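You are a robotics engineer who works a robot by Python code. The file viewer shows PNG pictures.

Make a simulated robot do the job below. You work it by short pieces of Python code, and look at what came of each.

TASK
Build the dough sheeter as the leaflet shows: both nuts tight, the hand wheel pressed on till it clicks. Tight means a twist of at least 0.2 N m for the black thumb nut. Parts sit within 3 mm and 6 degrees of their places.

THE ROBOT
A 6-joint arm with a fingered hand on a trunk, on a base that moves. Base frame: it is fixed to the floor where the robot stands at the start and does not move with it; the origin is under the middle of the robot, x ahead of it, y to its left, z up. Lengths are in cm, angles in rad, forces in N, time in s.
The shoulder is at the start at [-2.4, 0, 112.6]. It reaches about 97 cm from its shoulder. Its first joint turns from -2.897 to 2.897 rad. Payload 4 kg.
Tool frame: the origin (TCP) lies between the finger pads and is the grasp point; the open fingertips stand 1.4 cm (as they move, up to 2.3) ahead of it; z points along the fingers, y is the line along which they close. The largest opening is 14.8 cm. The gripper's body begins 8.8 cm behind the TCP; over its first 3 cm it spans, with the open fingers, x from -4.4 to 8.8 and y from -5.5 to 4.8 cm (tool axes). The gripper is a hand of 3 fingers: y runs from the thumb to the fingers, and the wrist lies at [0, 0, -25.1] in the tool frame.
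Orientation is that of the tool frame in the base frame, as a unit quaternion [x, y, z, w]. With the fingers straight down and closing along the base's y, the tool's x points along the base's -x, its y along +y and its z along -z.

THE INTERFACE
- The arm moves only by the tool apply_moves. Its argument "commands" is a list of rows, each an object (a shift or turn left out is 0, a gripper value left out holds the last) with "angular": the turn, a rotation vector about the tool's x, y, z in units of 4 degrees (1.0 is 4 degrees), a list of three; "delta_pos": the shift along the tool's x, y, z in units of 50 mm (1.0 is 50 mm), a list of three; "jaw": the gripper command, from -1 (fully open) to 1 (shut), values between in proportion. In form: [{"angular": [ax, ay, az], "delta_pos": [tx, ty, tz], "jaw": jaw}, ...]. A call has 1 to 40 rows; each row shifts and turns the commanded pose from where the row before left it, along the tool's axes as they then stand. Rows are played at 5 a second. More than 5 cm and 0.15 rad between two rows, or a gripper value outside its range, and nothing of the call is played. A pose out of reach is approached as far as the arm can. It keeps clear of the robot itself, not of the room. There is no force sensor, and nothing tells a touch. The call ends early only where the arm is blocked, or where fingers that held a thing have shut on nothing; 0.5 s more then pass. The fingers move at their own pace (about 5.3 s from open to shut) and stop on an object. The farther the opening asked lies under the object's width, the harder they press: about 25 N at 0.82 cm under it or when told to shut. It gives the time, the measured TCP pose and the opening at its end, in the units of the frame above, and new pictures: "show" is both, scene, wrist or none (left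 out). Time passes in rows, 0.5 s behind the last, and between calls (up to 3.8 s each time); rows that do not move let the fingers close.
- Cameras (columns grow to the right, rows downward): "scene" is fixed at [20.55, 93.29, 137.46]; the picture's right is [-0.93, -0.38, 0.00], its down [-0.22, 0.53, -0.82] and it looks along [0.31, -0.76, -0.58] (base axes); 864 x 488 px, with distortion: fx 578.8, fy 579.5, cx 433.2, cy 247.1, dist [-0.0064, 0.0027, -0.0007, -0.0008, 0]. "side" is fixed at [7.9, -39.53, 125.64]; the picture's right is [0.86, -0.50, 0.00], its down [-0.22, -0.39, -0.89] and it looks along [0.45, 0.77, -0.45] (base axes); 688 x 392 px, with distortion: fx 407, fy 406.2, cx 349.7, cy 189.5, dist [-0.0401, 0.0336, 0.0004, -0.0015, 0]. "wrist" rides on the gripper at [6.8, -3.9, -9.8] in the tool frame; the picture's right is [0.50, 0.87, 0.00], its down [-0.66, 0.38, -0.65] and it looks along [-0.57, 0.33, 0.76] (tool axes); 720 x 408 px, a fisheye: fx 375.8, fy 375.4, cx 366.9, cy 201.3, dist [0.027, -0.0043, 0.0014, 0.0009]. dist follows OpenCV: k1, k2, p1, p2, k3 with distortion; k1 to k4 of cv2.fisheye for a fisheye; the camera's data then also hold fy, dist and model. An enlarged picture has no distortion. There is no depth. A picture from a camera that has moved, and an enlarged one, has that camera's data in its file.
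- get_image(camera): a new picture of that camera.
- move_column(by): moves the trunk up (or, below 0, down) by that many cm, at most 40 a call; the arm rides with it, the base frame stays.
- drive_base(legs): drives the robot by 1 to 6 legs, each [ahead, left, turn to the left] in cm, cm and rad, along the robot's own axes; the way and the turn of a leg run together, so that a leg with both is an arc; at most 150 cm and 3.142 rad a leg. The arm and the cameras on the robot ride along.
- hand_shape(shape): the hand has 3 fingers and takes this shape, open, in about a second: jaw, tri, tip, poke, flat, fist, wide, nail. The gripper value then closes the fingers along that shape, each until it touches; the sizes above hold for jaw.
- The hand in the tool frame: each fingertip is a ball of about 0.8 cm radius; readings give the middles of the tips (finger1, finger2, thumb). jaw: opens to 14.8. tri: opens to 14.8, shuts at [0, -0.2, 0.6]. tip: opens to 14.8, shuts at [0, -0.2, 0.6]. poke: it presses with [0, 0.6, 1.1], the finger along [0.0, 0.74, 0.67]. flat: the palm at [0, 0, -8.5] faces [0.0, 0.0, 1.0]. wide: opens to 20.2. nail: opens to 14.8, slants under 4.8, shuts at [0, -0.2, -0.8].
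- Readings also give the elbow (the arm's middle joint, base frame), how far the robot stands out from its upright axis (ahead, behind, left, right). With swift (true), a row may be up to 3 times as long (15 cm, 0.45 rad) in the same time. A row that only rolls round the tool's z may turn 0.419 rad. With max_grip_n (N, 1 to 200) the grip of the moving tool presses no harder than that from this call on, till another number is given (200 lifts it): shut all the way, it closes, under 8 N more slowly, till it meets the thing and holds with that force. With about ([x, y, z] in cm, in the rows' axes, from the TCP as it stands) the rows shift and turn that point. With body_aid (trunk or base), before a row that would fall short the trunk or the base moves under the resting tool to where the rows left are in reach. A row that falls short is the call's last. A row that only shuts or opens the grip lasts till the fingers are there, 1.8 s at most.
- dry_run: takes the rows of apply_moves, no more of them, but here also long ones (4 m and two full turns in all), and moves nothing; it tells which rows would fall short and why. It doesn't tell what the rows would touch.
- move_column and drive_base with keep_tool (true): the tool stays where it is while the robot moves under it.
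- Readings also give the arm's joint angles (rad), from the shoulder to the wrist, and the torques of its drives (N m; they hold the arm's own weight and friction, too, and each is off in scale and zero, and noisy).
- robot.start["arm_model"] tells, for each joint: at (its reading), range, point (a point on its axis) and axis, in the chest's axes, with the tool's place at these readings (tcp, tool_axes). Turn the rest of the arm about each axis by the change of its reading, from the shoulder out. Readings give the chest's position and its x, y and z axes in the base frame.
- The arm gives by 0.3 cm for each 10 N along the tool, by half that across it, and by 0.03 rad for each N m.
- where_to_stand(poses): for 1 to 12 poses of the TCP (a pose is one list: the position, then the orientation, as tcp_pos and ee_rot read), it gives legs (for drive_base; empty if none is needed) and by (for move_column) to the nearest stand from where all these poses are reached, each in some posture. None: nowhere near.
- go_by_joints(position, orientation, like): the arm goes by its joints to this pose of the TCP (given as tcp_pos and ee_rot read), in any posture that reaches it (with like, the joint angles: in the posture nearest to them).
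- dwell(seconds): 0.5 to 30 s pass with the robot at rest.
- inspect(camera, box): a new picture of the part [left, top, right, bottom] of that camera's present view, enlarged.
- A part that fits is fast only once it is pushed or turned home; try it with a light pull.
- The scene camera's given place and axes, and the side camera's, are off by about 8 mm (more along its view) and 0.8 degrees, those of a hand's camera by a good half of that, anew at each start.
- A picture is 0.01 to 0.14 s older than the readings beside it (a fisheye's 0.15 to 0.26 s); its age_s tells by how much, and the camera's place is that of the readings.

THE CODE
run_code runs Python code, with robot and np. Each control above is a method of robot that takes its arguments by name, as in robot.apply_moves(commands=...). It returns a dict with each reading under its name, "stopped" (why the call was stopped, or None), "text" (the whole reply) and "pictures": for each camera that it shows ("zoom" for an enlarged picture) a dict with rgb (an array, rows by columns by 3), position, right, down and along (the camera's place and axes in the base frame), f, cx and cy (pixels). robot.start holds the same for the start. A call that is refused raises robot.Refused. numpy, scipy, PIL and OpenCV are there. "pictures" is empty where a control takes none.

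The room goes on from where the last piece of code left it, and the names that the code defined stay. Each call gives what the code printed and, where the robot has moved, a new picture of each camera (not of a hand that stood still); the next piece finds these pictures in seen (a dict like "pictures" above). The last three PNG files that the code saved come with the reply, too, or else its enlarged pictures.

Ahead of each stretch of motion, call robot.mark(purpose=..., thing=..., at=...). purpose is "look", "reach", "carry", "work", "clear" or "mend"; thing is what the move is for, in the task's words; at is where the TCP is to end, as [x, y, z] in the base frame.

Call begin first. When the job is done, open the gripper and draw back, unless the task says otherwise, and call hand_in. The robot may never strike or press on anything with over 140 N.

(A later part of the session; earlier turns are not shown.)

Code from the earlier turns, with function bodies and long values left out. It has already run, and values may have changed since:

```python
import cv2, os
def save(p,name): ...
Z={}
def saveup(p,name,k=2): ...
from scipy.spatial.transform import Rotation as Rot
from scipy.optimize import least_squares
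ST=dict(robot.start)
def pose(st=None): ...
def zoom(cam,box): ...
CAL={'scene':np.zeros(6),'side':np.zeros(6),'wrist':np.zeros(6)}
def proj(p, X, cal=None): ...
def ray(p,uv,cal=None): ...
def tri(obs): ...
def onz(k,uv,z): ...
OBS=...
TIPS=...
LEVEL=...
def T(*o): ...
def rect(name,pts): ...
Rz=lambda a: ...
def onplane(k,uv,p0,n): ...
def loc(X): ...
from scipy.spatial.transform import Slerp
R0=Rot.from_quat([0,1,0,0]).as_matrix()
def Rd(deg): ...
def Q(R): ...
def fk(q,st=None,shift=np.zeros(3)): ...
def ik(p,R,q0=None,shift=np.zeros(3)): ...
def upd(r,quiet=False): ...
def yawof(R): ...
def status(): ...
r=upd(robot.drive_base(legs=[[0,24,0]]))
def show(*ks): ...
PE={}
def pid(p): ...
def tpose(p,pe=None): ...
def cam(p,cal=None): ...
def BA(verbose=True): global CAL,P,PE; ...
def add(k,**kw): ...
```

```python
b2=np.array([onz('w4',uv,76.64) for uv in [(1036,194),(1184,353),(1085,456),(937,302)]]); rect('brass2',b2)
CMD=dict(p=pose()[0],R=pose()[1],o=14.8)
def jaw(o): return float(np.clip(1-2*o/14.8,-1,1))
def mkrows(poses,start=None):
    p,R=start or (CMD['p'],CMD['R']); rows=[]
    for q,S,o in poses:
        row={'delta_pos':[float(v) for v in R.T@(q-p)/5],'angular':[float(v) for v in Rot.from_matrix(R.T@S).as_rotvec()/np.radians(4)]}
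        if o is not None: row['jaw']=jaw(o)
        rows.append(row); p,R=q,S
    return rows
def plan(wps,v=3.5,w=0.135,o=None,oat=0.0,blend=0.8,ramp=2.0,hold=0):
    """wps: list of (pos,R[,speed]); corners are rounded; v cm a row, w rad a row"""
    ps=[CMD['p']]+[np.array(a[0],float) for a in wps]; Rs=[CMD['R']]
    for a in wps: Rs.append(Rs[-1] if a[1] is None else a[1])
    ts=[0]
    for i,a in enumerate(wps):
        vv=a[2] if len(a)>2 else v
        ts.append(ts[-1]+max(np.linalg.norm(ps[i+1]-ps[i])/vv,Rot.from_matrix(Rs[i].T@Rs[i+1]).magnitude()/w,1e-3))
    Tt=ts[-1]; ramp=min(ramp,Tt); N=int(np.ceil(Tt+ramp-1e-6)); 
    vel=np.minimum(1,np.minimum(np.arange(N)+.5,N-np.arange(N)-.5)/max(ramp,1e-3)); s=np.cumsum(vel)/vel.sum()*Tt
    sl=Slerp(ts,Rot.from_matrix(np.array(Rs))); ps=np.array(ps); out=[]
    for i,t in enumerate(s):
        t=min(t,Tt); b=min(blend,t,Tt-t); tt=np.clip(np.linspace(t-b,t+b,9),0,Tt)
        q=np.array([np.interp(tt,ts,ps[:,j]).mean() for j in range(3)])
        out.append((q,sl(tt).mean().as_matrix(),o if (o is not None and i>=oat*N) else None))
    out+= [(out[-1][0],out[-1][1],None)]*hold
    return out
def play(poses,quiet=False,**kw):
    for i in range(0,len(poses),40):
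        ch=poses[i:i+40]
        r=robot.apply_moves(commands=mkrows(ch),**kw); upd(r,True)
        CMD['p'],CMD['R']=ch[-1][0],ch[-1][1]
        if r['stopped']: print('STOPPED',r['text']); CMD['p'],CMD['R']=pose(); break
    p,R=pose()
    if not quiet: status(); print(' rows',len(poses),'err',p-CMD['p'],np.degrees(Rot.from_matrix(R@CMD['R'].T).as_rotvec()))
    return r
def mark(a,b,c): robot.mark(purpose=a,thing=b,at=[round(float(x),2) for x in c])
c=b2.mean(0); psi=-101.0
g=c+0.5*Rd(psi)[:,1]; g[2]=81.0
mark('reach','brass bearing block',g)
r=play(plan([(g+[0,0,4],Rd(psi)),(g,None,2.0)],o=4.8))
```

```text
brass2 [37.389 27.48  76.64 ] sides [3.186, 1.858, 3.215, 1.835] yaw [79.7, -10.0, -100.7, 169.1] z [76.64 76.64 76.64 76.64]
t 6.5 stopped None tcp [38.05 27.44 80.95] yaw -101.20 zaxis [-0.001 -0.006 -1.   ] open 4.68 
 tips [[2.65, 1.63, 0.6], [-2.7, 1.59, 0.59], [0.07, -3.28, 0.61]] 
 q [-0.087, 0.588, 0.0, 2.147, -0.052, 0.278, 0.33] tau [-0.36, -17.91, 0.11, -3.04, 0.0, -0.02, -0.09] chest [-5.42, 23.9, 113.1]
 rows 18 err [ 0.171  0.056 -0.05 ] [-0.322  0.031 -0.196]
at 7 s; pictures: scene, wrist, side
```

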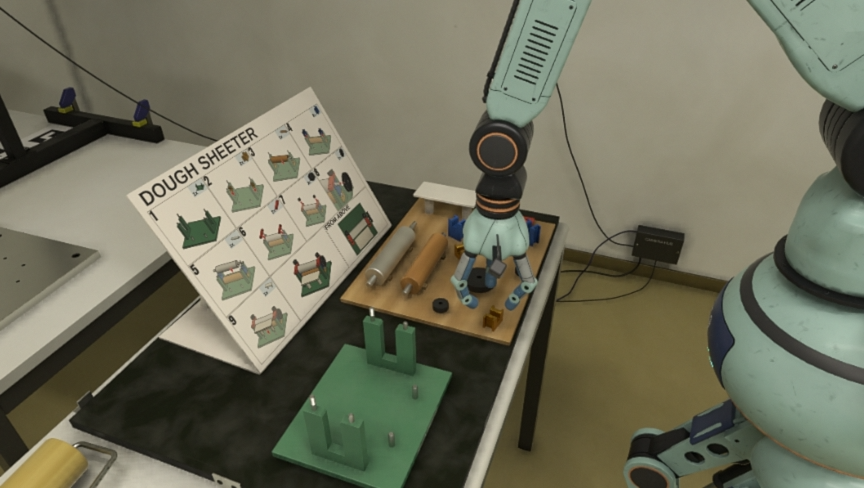

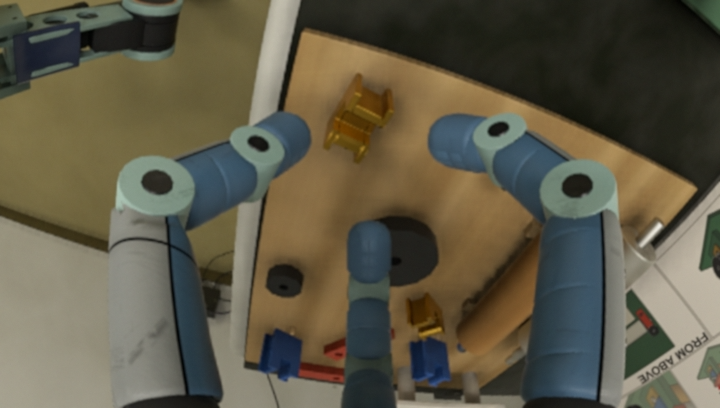

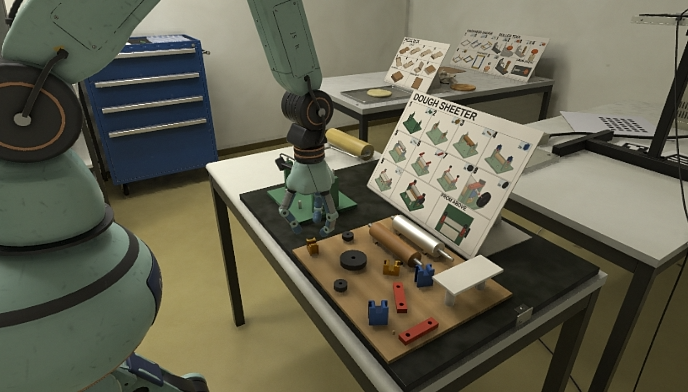

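```python
INTR={'scene':(578.8,433.2,247.1,864,488),'side':(407,349.7,189.5,688,392)}
def zat(c,X,wcm=None):
    f,cx,cy,W,H=INTR[c]; t,R=cam(Z['s1' if c=='scene' else 'd1']); Y=(np.array(X)-t)@R
    u,v=cx+f*Y[0]/Y[2],cy+f*Y[1]/Y[2]; w=max(W/6,f*wcm/Y[2]) if wcm else W/6; h=w*H/W
    u=np.clip(u,w/2,W-w/2);v=np.clip(v,h/2,H-h/2)
    return zoom(c,[u-w/2,v-h/2,u+w/2,v+h/2])
Z['sh1']=zat('scene',[38,27.4,80]); Z['dh1']=zat('side',[38,27.4,80]); Z['w7']=zoom('wrist',[270,20,450,200]); show('sh1','dh1','w7')
Z['w8']=zoom('wrist',[240,220,428,408])
for k in('sh1','dh1'):
    p,R=Z[k]['pose']; print(proj(Z[k],p+Z[k]['tips']@R.T))
print(proj(Z['w7'],b2))
```

```text
[[ 645.746  537.462]
 [ 855.767  314.801]
 [1088.068  566.894]]
[[735.471 285.333]
 [812.545 429.319]
 [507.676 400.798]]
[[ 421.979 1021.582]
 [ 662.786  589.02 ]
 [ 951.247  741.368]
 [ 682.904 1144.964]]
at 7 s; pictures: a.png, b.png, c.png
```

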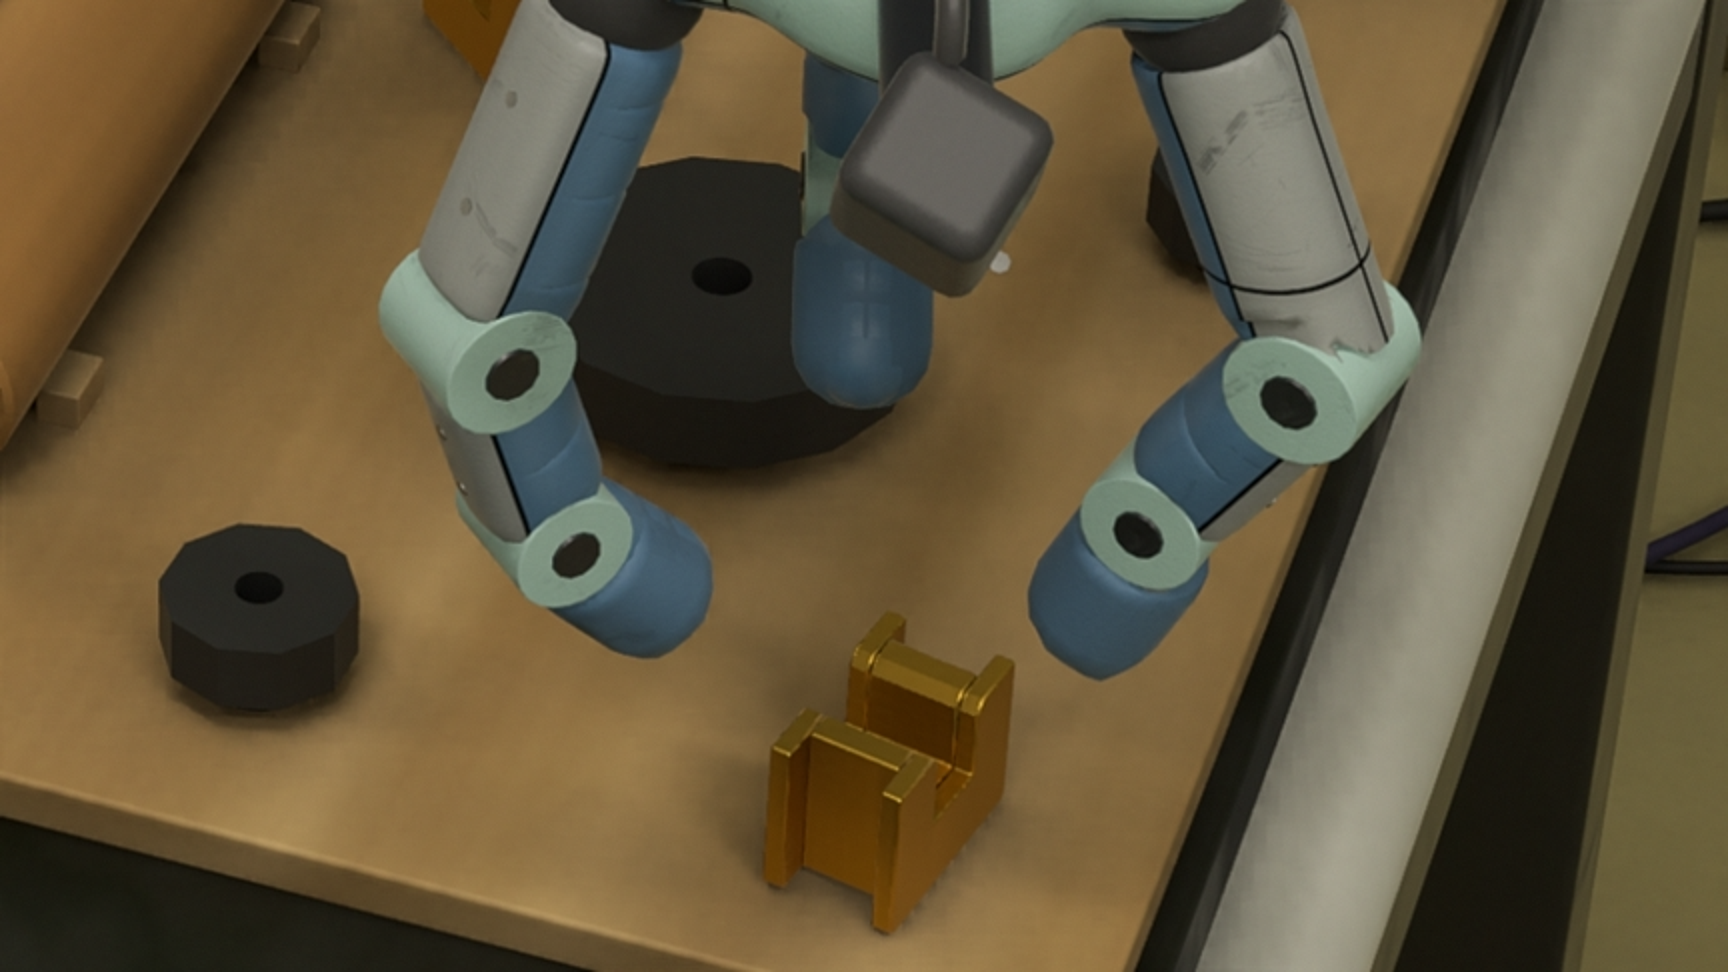

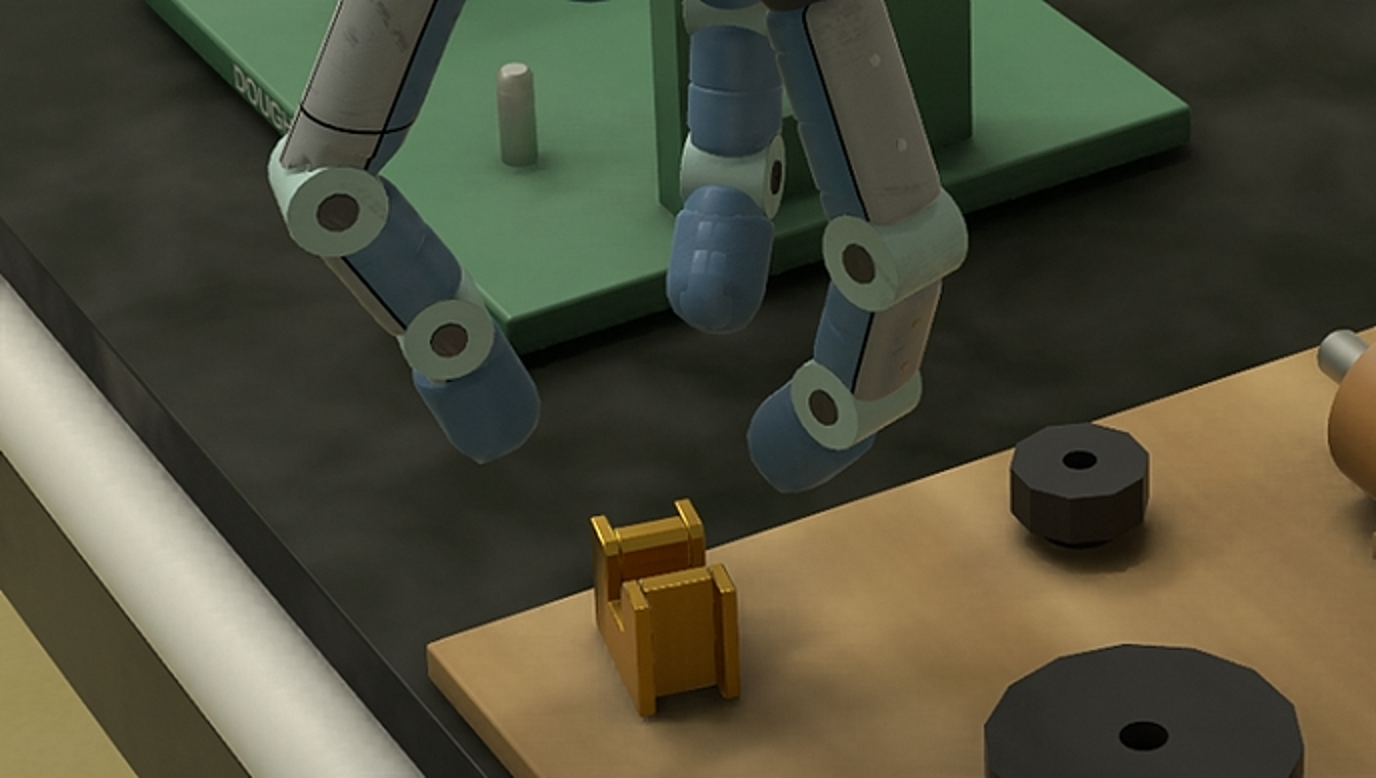

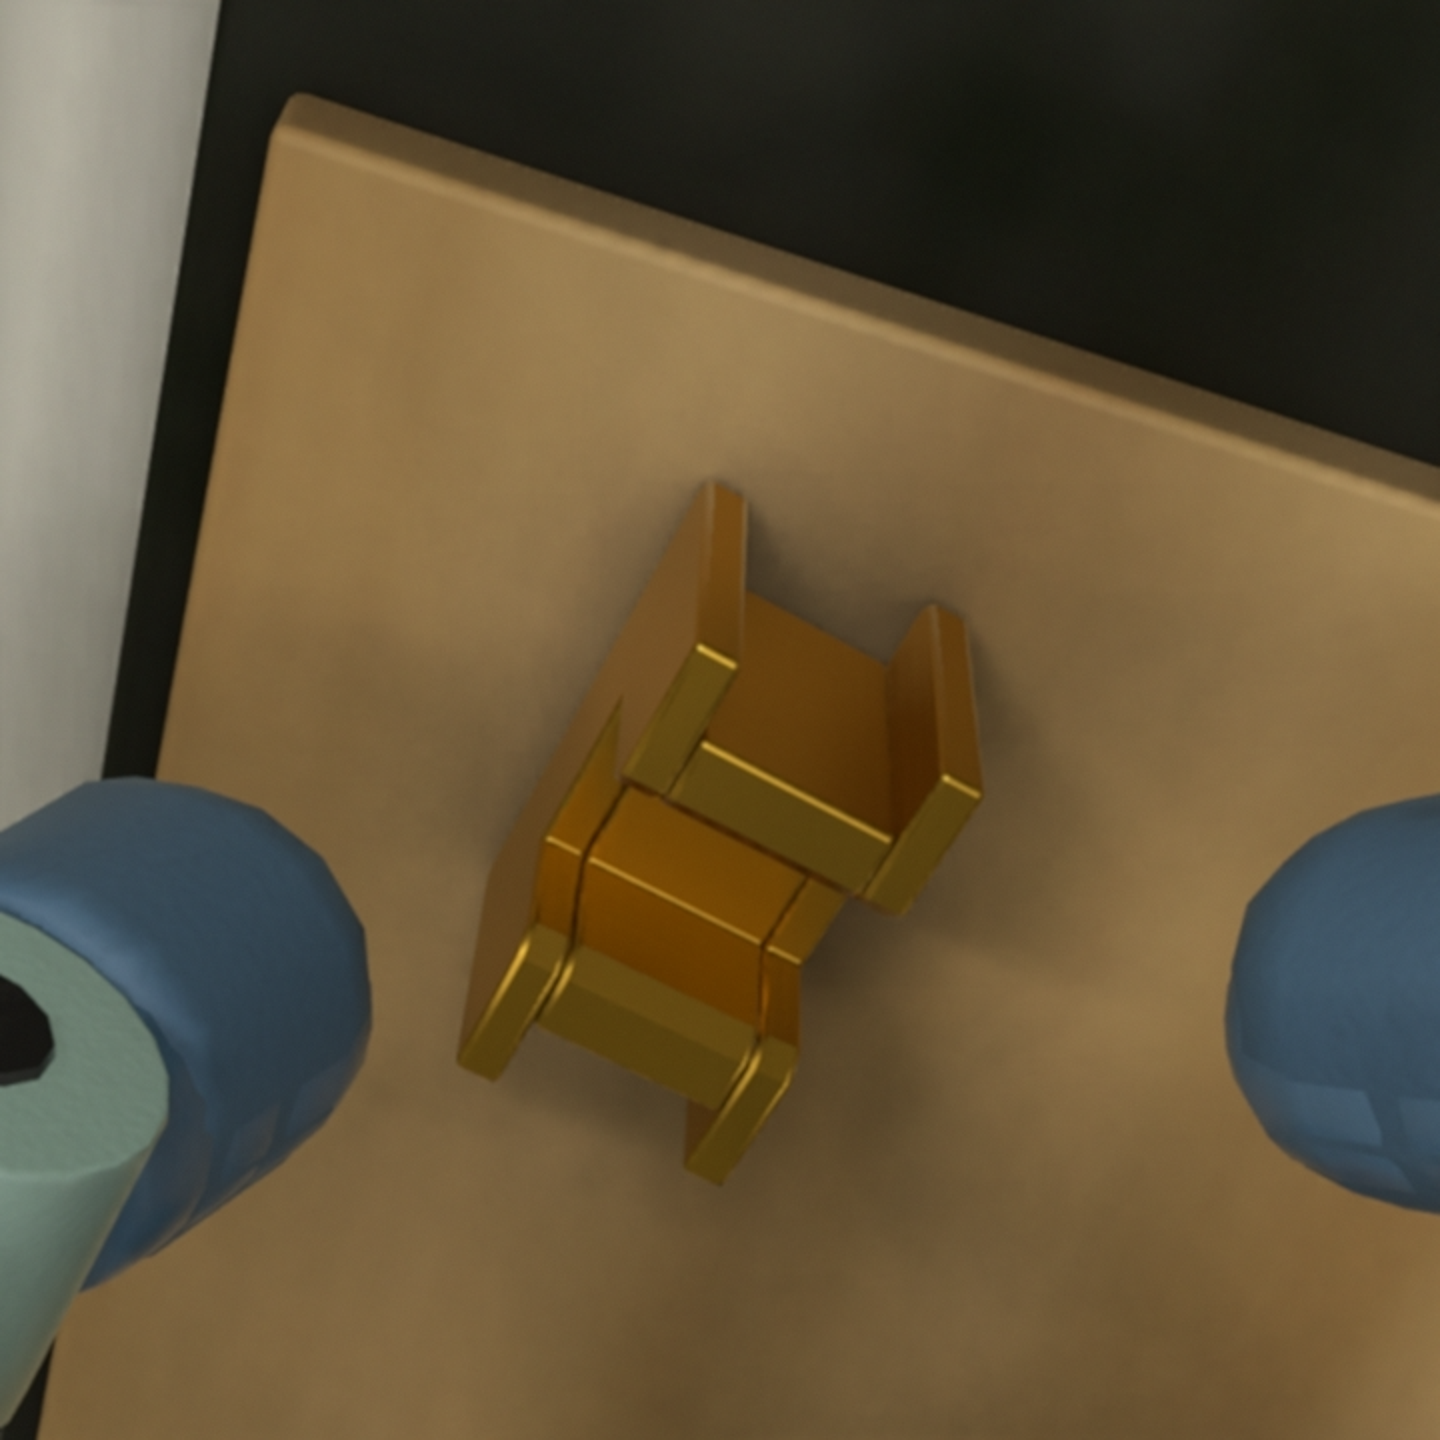

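```python
Z['w9']=zoom('wrist',[220,40,520,340]); show('w8','w9')
for n in ('n1','wh','rA1','rA2','rB1','t1','peg1'): print(n,proj(Z['w8'],P[n]))
p,R=Z['w9']['pose']; print(proj(Z['w9'],p+Z['w9']['tips']@R.T)); print((Z['w9']['position']-p)@R, Rot.from_matrix(R.T@Z['w9']['_R']).as_rotvec())
```

```text
n1 [385.436 448.901]
wh [1141.88   255.718]
rA1 [ 744.6   1126.882]
rA2 [ 426.735 1087.169]
rB1 [763.231 934.659]
t1 [  73.384 1022.878]
peg1 [438.219 788.28 ]
[[1053.483  547.305]
 [ 703.866  952.451]
 [ 340.554  518.872]]
[ 6.777 -3.946 -9.91 ] [-0.643 -0.37   1.   ]
at 7 s; pictures: a.png, b.png
```

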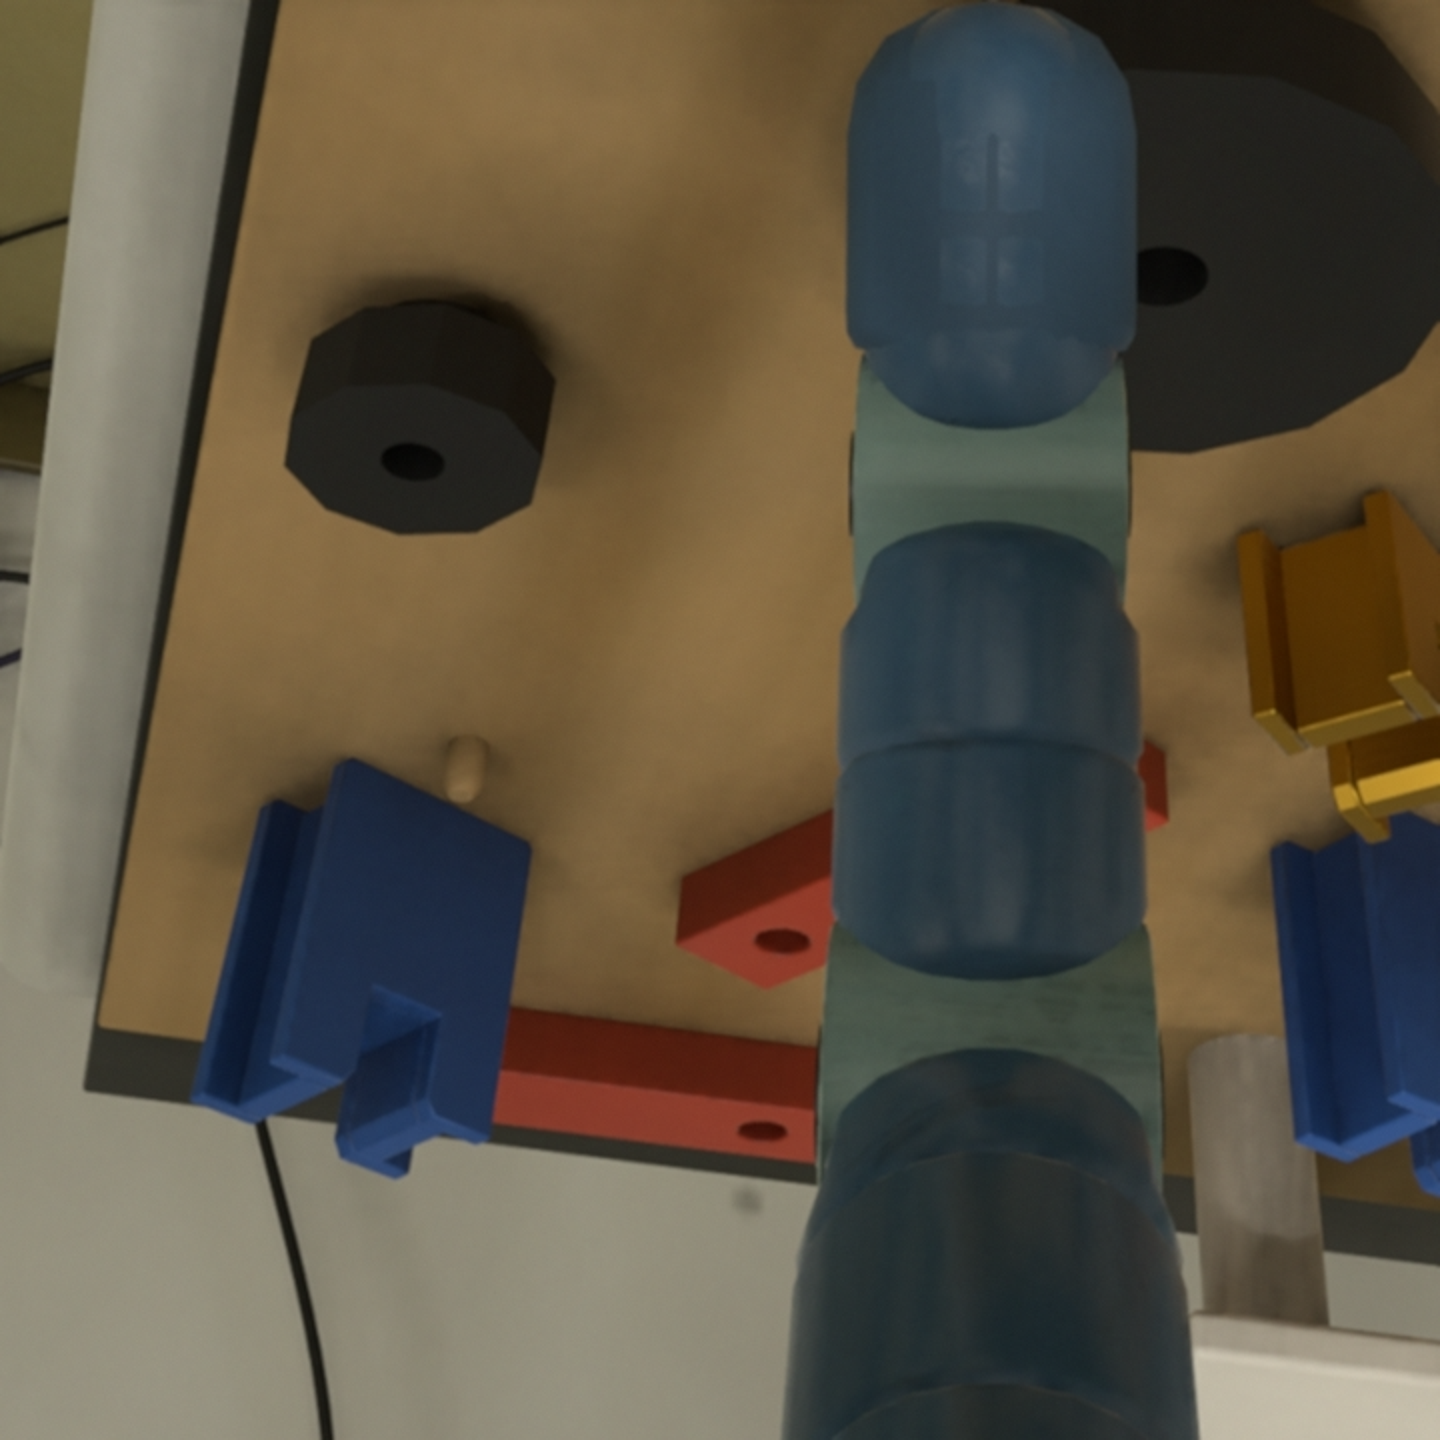

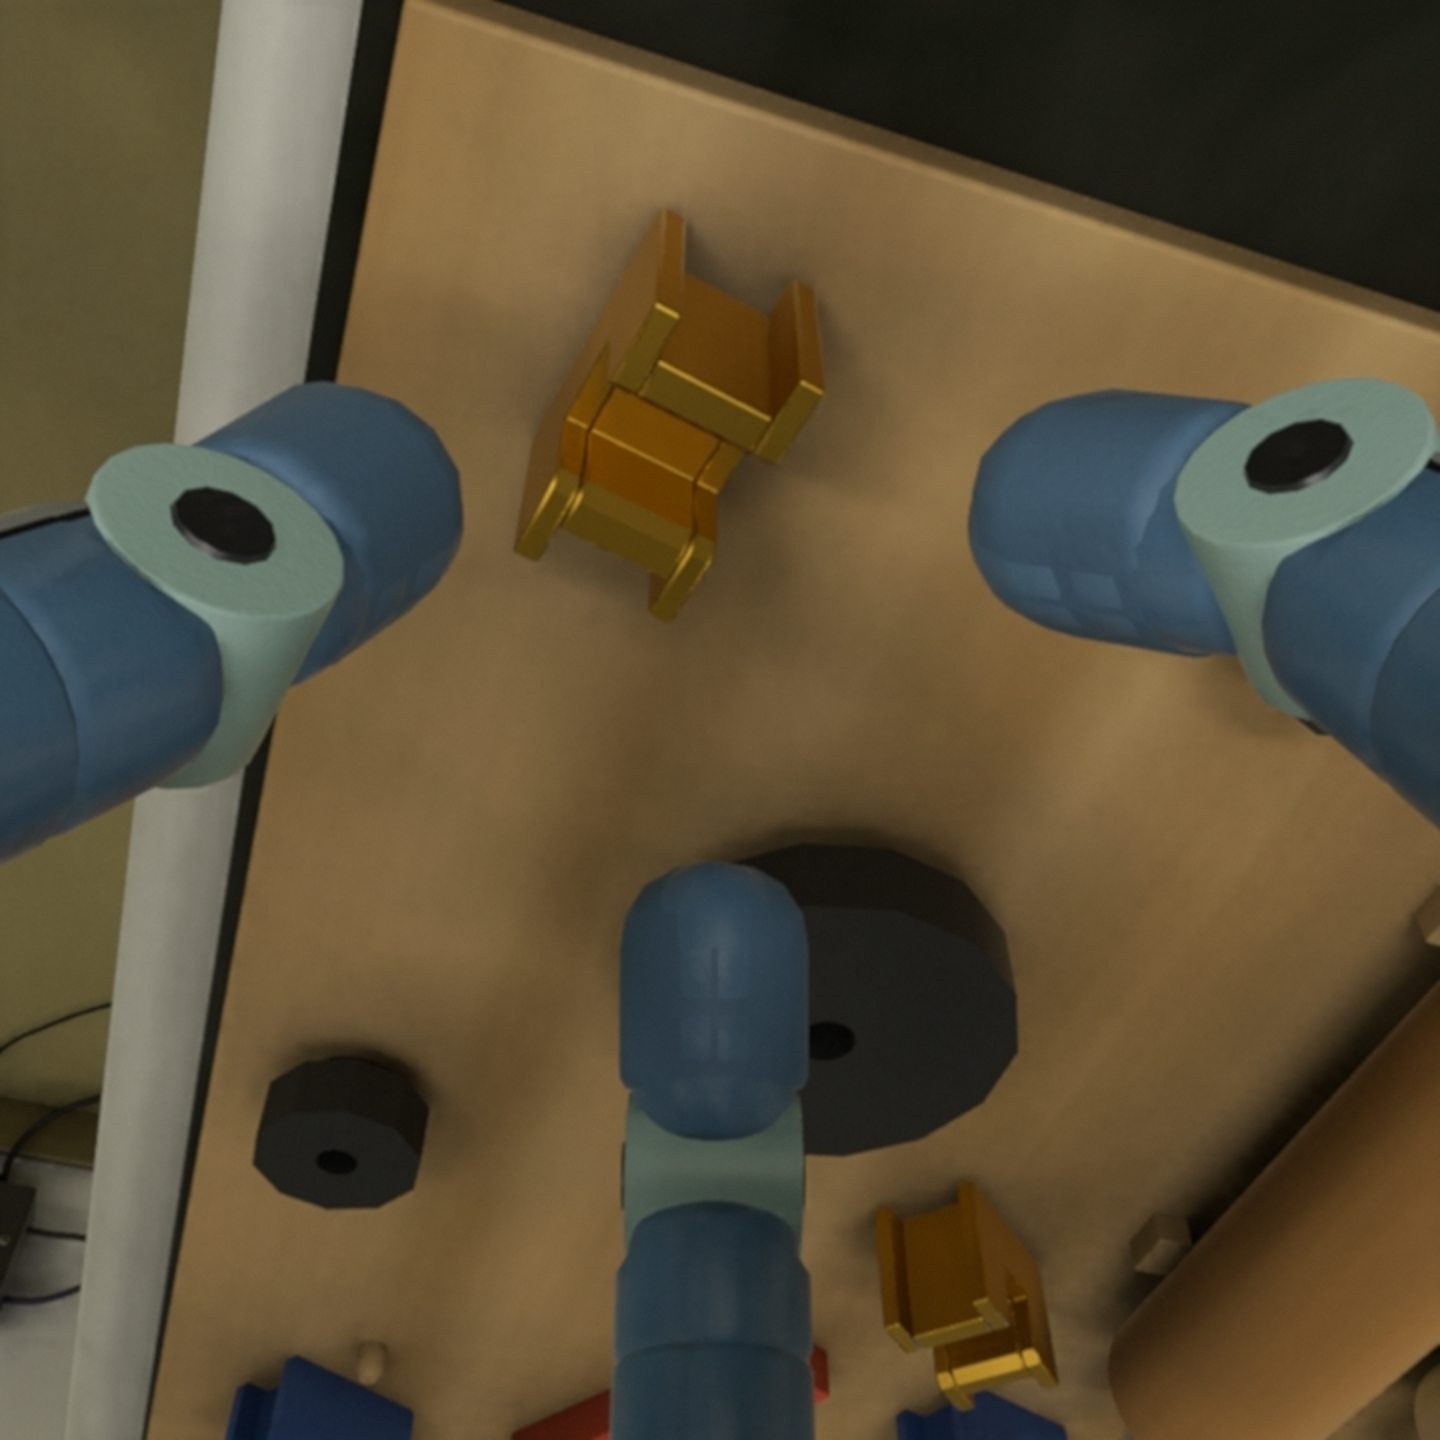

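```python
MT=np.array([6.75,-3.9,-9.83]); MR=Rot.from_rotvec([-0.6443,-0.3717,1.0007]).as_matrix()
def cam(p,cal=None):
    cal=cal or CAL; c=cal[p['cam']]
    if p['cam']=='wrist':
        t,R=p['pose']; e=cal.get('pe',PE).get(pid(p))
        if e is not None: t=t+e[:3]; R=cv2.Rodrigues(np.array(e[3:]))[0]@R
        t=t+R@MT; R=R@MR
    else:
        if '_R' not in p:
            R=np.stack([p['right'],p['down'],p['along']],1); U,_,V=np.linalg.svd(R); p['_R']=U@V
        R=p['_R']; t=np.array(p['position'])
    return t+R@c[:3], R@cv2.Rodrigues(np.array(c[3:]))[0]
PID0=pid(Z['w1'])
def BA(verbose=True):
    global CAL,P,PE
    names=list(OBS); pids=sorted({pid(Z[k]) for n in names for k,_ in OBS[n] if Z[k]['cam']=='wrist'}|{pid(Z[t[0]]) for t in TIPS})
    o=18+6*len(pids)
    x0=np.concatenate([CAL['scene'],CAL['side'],CAL['wrist']]+[PE.get(k,np.zeros(6)) for k in pids]+[tri(OBS[n]) for n in names])
    def un(x): return {'scene':x[:6],'side':x[6:12],'wrist':x[12:18],'pe':{k:x[18+6*i:24+6*i] for i,k in enumerate(pids)}},{n:x[o+3*i:o+3+3*i] for i,n in enumerate(names)}
    byk={}
    for n in names:
        for k,uv in OBS[n]: byk.setdefault(k,[]).append((n,uv))
    def res(x):
        c,Pp=un(x); r=[]
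        for k,L in byk.items(): r+=list(((proj(Z[k],np.array([Pp[n] for n,_ in L]),c)-np.array([uv for _,uv in L]))/(2 if Z[k]['cam']=='wrist' else 1.2)).ravel())
        for k,i,uv in TIPS:
            p,R=tpose(Z[k],c['pe']); X=p+R@Z[k]['tips'][i]; r+=list((proj(Z[k],X,c)-uv)/(0.1*2*Z[k]['f']/np.linalg.norm(X-Z[k]['position'])))
        for L in LEVEL:
            zz=np.array([Pp[n][2] for n in L]); r+=list((zz-zz.mean())/0.02)
        for k,s in (('scene',1),('side',1),('wrist',.6)): r+=list(c[k]/(np.array([.6,.6,1,.012,.012,.012])*s))
        for k in pids: r+=list(c['pe'][k]/(np.array([.3,.3,.08,.002,.002,.005]) if k==PID0 else np.array([.06]*3+[.002]*3)))
        return np.array(r)
    s=least_squares(res,x0,loss='soft_l1',f_scale=2,x_scale='jac',max_nfev=30); CAL,P=un(s.x); PE=CAL.pop('pe')
    cov=np.linalg.inv(s.jac.T@s.jac); sd=np.sqrt(np.diag(cov))
    print(CAL, s.cost, 'sd wrist',sd[12:18])
    for k,v in PE.items(): print(np.array(k),v[:3],v[3:]*1000)
    if verbose:
        for i,n in enumerate(names): print(n,P[n],sd[o+3*i:o+3+3*i],[ (k,round(float(np.linalg.norm(proj(Z[k],P[n])-uv)),1)) for k,uv in OBS[n]])
        for k,i,uv in TIPS:
            p,R=tpose(Z[k]); print(k,i,proj(Z[k],p+R@Z[k]['tips'][i])-uv,end='; ')
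add('w8',n1=(412,461),wh=(1165,276),rA1=(762,1131),rB1=(782,941),t1=(99,1027))
add('w7',b2a=(456,1065),b2b=(698,646),b2c=(982,796),b2d=(722,1187),t3=(272,133))
add('w4',b2a=(1036,194),b2b=(1184,353),b2c=(1085,456),b2d=(937,302),t3=(1343,152))
add('dh1',t3=(427,647),b2a=(634,612),b2d=(736,590),b2c=(689,498),b2b=(589,518)); add('sh1',b2a=(1014,661),b2b=(901,802),b2c=(770,748),b2d=(889,611))
LEVEL[2].append('t3')
TIPS+=[('sh1',0,(648,590)),('sh1',1,(862,342)),('sh1',2,(1095,608)),('dh1',0,(719,283)),('dh1',1,(798,442)),('dh1',2,(487,408)),('w9',0,(1088,515)),('w9',1,(714,955)),('w9',2,(343,505)),('wh0',1,(707,562))]
BA()
```

```text
{'scene': array([ 0.223,  0.023,  0.645, -0.004, -0.003,  0.001]), 'side': array([-0.18 ,  0.227, -0.13 ,  0.004,  0.005,  0.004]), 'wrist': array([-0.091, -0.125, -0.418, -0.003, -0.002, -0.002])} 42.45856770667308 sd wrist [0.052 0.049 0.064 0.002 0.002 0.003]
[38.05 27.44 80.95] [-0.031  0.055  0.1  ] [-1.582 -0.26   0.467]
[ 39.5   -5.21 106.36] [ 0.107  0.133 -0.04 ] [0.057 1.12  0.671]
[ 39.54  18.78 106.37] [ 0.03  -0.058 -0.056] [-0.19  -0.588 -0.841]
rA1 [44.769 -2.724 75.512] [0.103 0.101 0.097] [('s1', 0.3), ('d3', 0.3), ('w1', 0.6), ('w3', 0.3), ('w8', 1.1)]
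rA2 [39.984 -2.941 75.503] [0.103 0.1   0.097] [('s1', 0.4), ('d3', 0.2), ('w1', 0.5)]
rB1 [43.371  3.296 75.511] [0.088 0.087 0.096] [('s1', 0.6), ('d3', 0.1), ('w1', 0.3), ('w8', 1.1)]
rB2 [45.752  7.447 75.515] [0.08  0.08  0.097] [('s1', 0.2), ('d3', 0.7), ('w1', 0.6), ('w6', 1.0)]
n1 [36.623 13.212 76.031] [0.067 0.069 0.094] [('s1', 1.1), ('s2', 0.5), ('d2', 0.7), ('w1', 1.5), ('w8', 4.2)]
n2 [46.371 27.196 76.033] [0.063 0.067 0.095] [('s2', 0.3), ('d2', 0.7), ('w2', 0.7), ('w4', 1.0)]
wh [42.721 18.742 76.213] [0.06  0.062 0.094] [('s2', 0.7), ('d2', 0.5), ('w2', 0.6), ('w4', 0.8), ('w6', 0.9), ('w8', 1.9)]
t1 [34.823 -4.948 74.481] [0.109 0.106 0.099] [('s1', 0.4), ('d3', 1.0), ('w1', 3.2), ('w8', 2.2)]
t2 [63.711 -4.185 74.472] [0.132 0.132 0.101] [('s6', 0.1), ('d3', 0.2), ('w3', 0.4)]
studR [50.582 41.705 85.493] [0.088 0.093 0.078] [('s4', 0.2), ('d1', 0.9), ('w5', 1.9)]
pinR [45.794 41.49  84.32 ] [0.083 0.087 0.08 ] [('s4', 0.6), ('d1', 1.1), ('w5', 0.6)]
pinL [45.097 57.488 84.319] [0.124 0.126 0.082] [('s5', 0.3), ('d1', 0.6)]
dowR [42.817 45.367 77.103] [0.091 0.095 0.095] [('s5', 0.2), ('d1', 0.5), ('w5', 0.5)]
dowL [42.479 53.376 77.099] [0.112 0.115 0.096] [('s5', 0.2), ('d1', 0.2), ('w5', 0.7)]
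Rmm [44.632 40.883 83.193] [0.08  0.085 0.081] [('s4', 0.7), ('d1', 0.6), ('w5', 1.4)]
Rmp [44.586 42.031 83.187] [0.083 0.088 0.082] [('s4', 0.8), ('d1', 2.6), ('w5', 0.4)]
Rpm [51.782 41.193 83.199] [0.089 0.094 0.082] [('s4', 0.2), ('d1', 0.5), ('w5', 0.3)]
Rpp [51.737 42.338 83.182] [0.092 0.097 0.083] [('s4', 0.8), ('d1', 1.7)]
Lmm [43.934 56.887 83.197] [0.122 0.124 0.084] [('s5', 0.4), ('d1', 0.8)]
Lmp [43.893 58.011 83.188] [0.125 0.127 0.084] [('s5', 0.5), ('d1', 1.0)]
Lpm [51.088 57.197 83.192] [0.128 0.13  0.084] [('s5', 0.0), ('d1', 0.7), ('w5', 1.0)]
Lpp [51.029 58.332 83.192] [0.131 0.133 0.084] [('s5', 0.2), ('d1', 0.6)]
peg1 [38.564  5.163 75.238] [0.084 0.087 0.1  ] [('s1', 0.1), ('w1', 0.3)]
peg2 [38.714 -0.868 75.205] [0.103 0.103 0.121] [('d3', 0.2), ('w1', 0.4)]
tb1 [61.928 -2.536 79.664] [0.124 0.125 0.09 ] [('s6', 0.3), ('d3', 0.4), ('w3', 1.6)]
tb2 [49.519 -2.813 79.67 ] [0.107 0.106 0.089] [('s6', 0.2), ('d3', 1.6), ('w3', 2.7)]
tb3 [49.415  2.679 79.647] [0.093 0.094 0.088] [('s6', 1.2), ('d3', 0.6), ('w3', 1.4)]
tb4 [61.808  2.996 79.669] [0.112 0.115 0.089] [('s6', 0.3), ('d3', 0.6), ('w3', 1.7)]
studL [49.923 57.634 85.401] [0.128 0.132 0.085] [('w5', 0.5), ('s5', 0.1)]
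b2a [36.36  25.78  76.879] [0.058 0.061 0.092] [('w7', 0.6), ('w4', 1.7), ('dh1', 1.4), ('sh1', 1.1)]
b2b [36.929 28.889 76.894] [0.059 0.062 0.092] [('w7', 1.6), ('w4', 1.5), ('dh1', 1.0), ('sh1', 1.2)]
b2c [38.762 28.556 76.897] [0.059 0.061 0.093] [('w7', 2.8), ('w4', 0.9), ('dh1', 1.5), ('sh1', 1.3)]
b2d [38.186 25.443 76.884] [0.057 0.06  0.092] [('w7', 1.9), ('w4', 1.9), ('dh1', 1.0), ('sh1', 1.3)]
t3 [33.975 29.944 74.468] [0.064 0.065 0.099] [('w7', 0.4), ('w4', 1.6), ('dh1', 0.8)]
sh0 1 [5.513 3.844]; sh0 0 [-8.487  2.177]; sh0 2 [-4.067  1.103]; dh0 0 [1.326 0.427]; dh0 1 [-2.781  4.276]; dh0 2 [-3.432 -0.876]; sh1 0 [  1.229 -21.233]; sh1 1 [-1.318 -0.937]; sh1 2 [  2.578 -10.398]; dh1 0 [-1.222  2.836]; dh1 1 [ -2.638 -11.68 ]; dh1 2 [ 1.395 -5.546]; w9 0 [-14.417  14.904]; w9 1 [  4.656 -12.97 ]; w9 2 [ 9.195 -1.996]; wh0 1 [  9.661 -15.83 ];
at 7 s; pictures: none, as the robot has not moved
```

```python
ZT=74.48
def sync(p=None,R=None):
    a,b=pose(); e=PE.get(tuple(a))
    if e is not None: a=a+e[:3]; b=Rot.from_rotvec(e[3:]).as_matrix()@b
    CMD['p']=a if p is None else p; CMD['R']=b if R is None else R
b2=np.array([P['b2'+k] for k in 'abcd']); rect('b2',b2)
n=Rz(np.radians(79.6))[:,1]
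print('notch',[onplane('w7',uv,P['b2a'],n) for uv in [(548,838),(621,697)]],onplane('w7',(802,962),P['b2d'],n), onplane('sh1',(937,815),P['b2a'],n), onplane('sh1',(971,773),P['b2a'],n))
psi=-100.4; g=b2.mean(0)+0.5*Rd(psi)[:,1]; g[2]=ZT+1.65
sync(); mark('reach','brass bearing block',g)
ps=plan([(g+[0,0,2.5],Rd(psi)),(g,None)],v=1.3,o=4.0)
r=play(ps)
Z['a']=zat('scene',g); Z['b']=zat('side',g); Z['c']=zoom('wrist',[250,50,490,290]); show('a','b','c')
```

```text
b2 [37.559 27.167 76.889] sides [3.161, 1.863, 3.166, 1.857] yaw [79.6, -10.3, -100.5, 169.5] z [76.879 76.894 76.897 76.884]
notch [array([36.563, 26.886, 75.811]), array([36.739, 27.849, 75.629])] [38.377 26.488 75.679] [36.722 27.753 75.754] [36.55  26.819 75.752]
t 8.2 stopped None tcp [37.94 27.   76.11] yaw -100.30 zaxis [ 0.001  0.008 -1.   ] open 3.99 
 tips [[2.45, 1.39, 0.63], [-2.38, 1.48, 0.55], [0.0, -2.85, 0.68]] 
 q [-0.07, 0.716, 0.0, 2.117, -0.009, 0.178, 0.255] tau [-0.37, -17.7, 0.05, -2.88, 0.05, 0.0, -0.07] chest [-5.42, 23.9, 113.1]
 rows 6 err [-0.111 -0.077 -0.02 ] [ 0.484 -0.044  0.099]
at 8 s; pictures: scene, wrist, side, a.png, b.png, c.png
```

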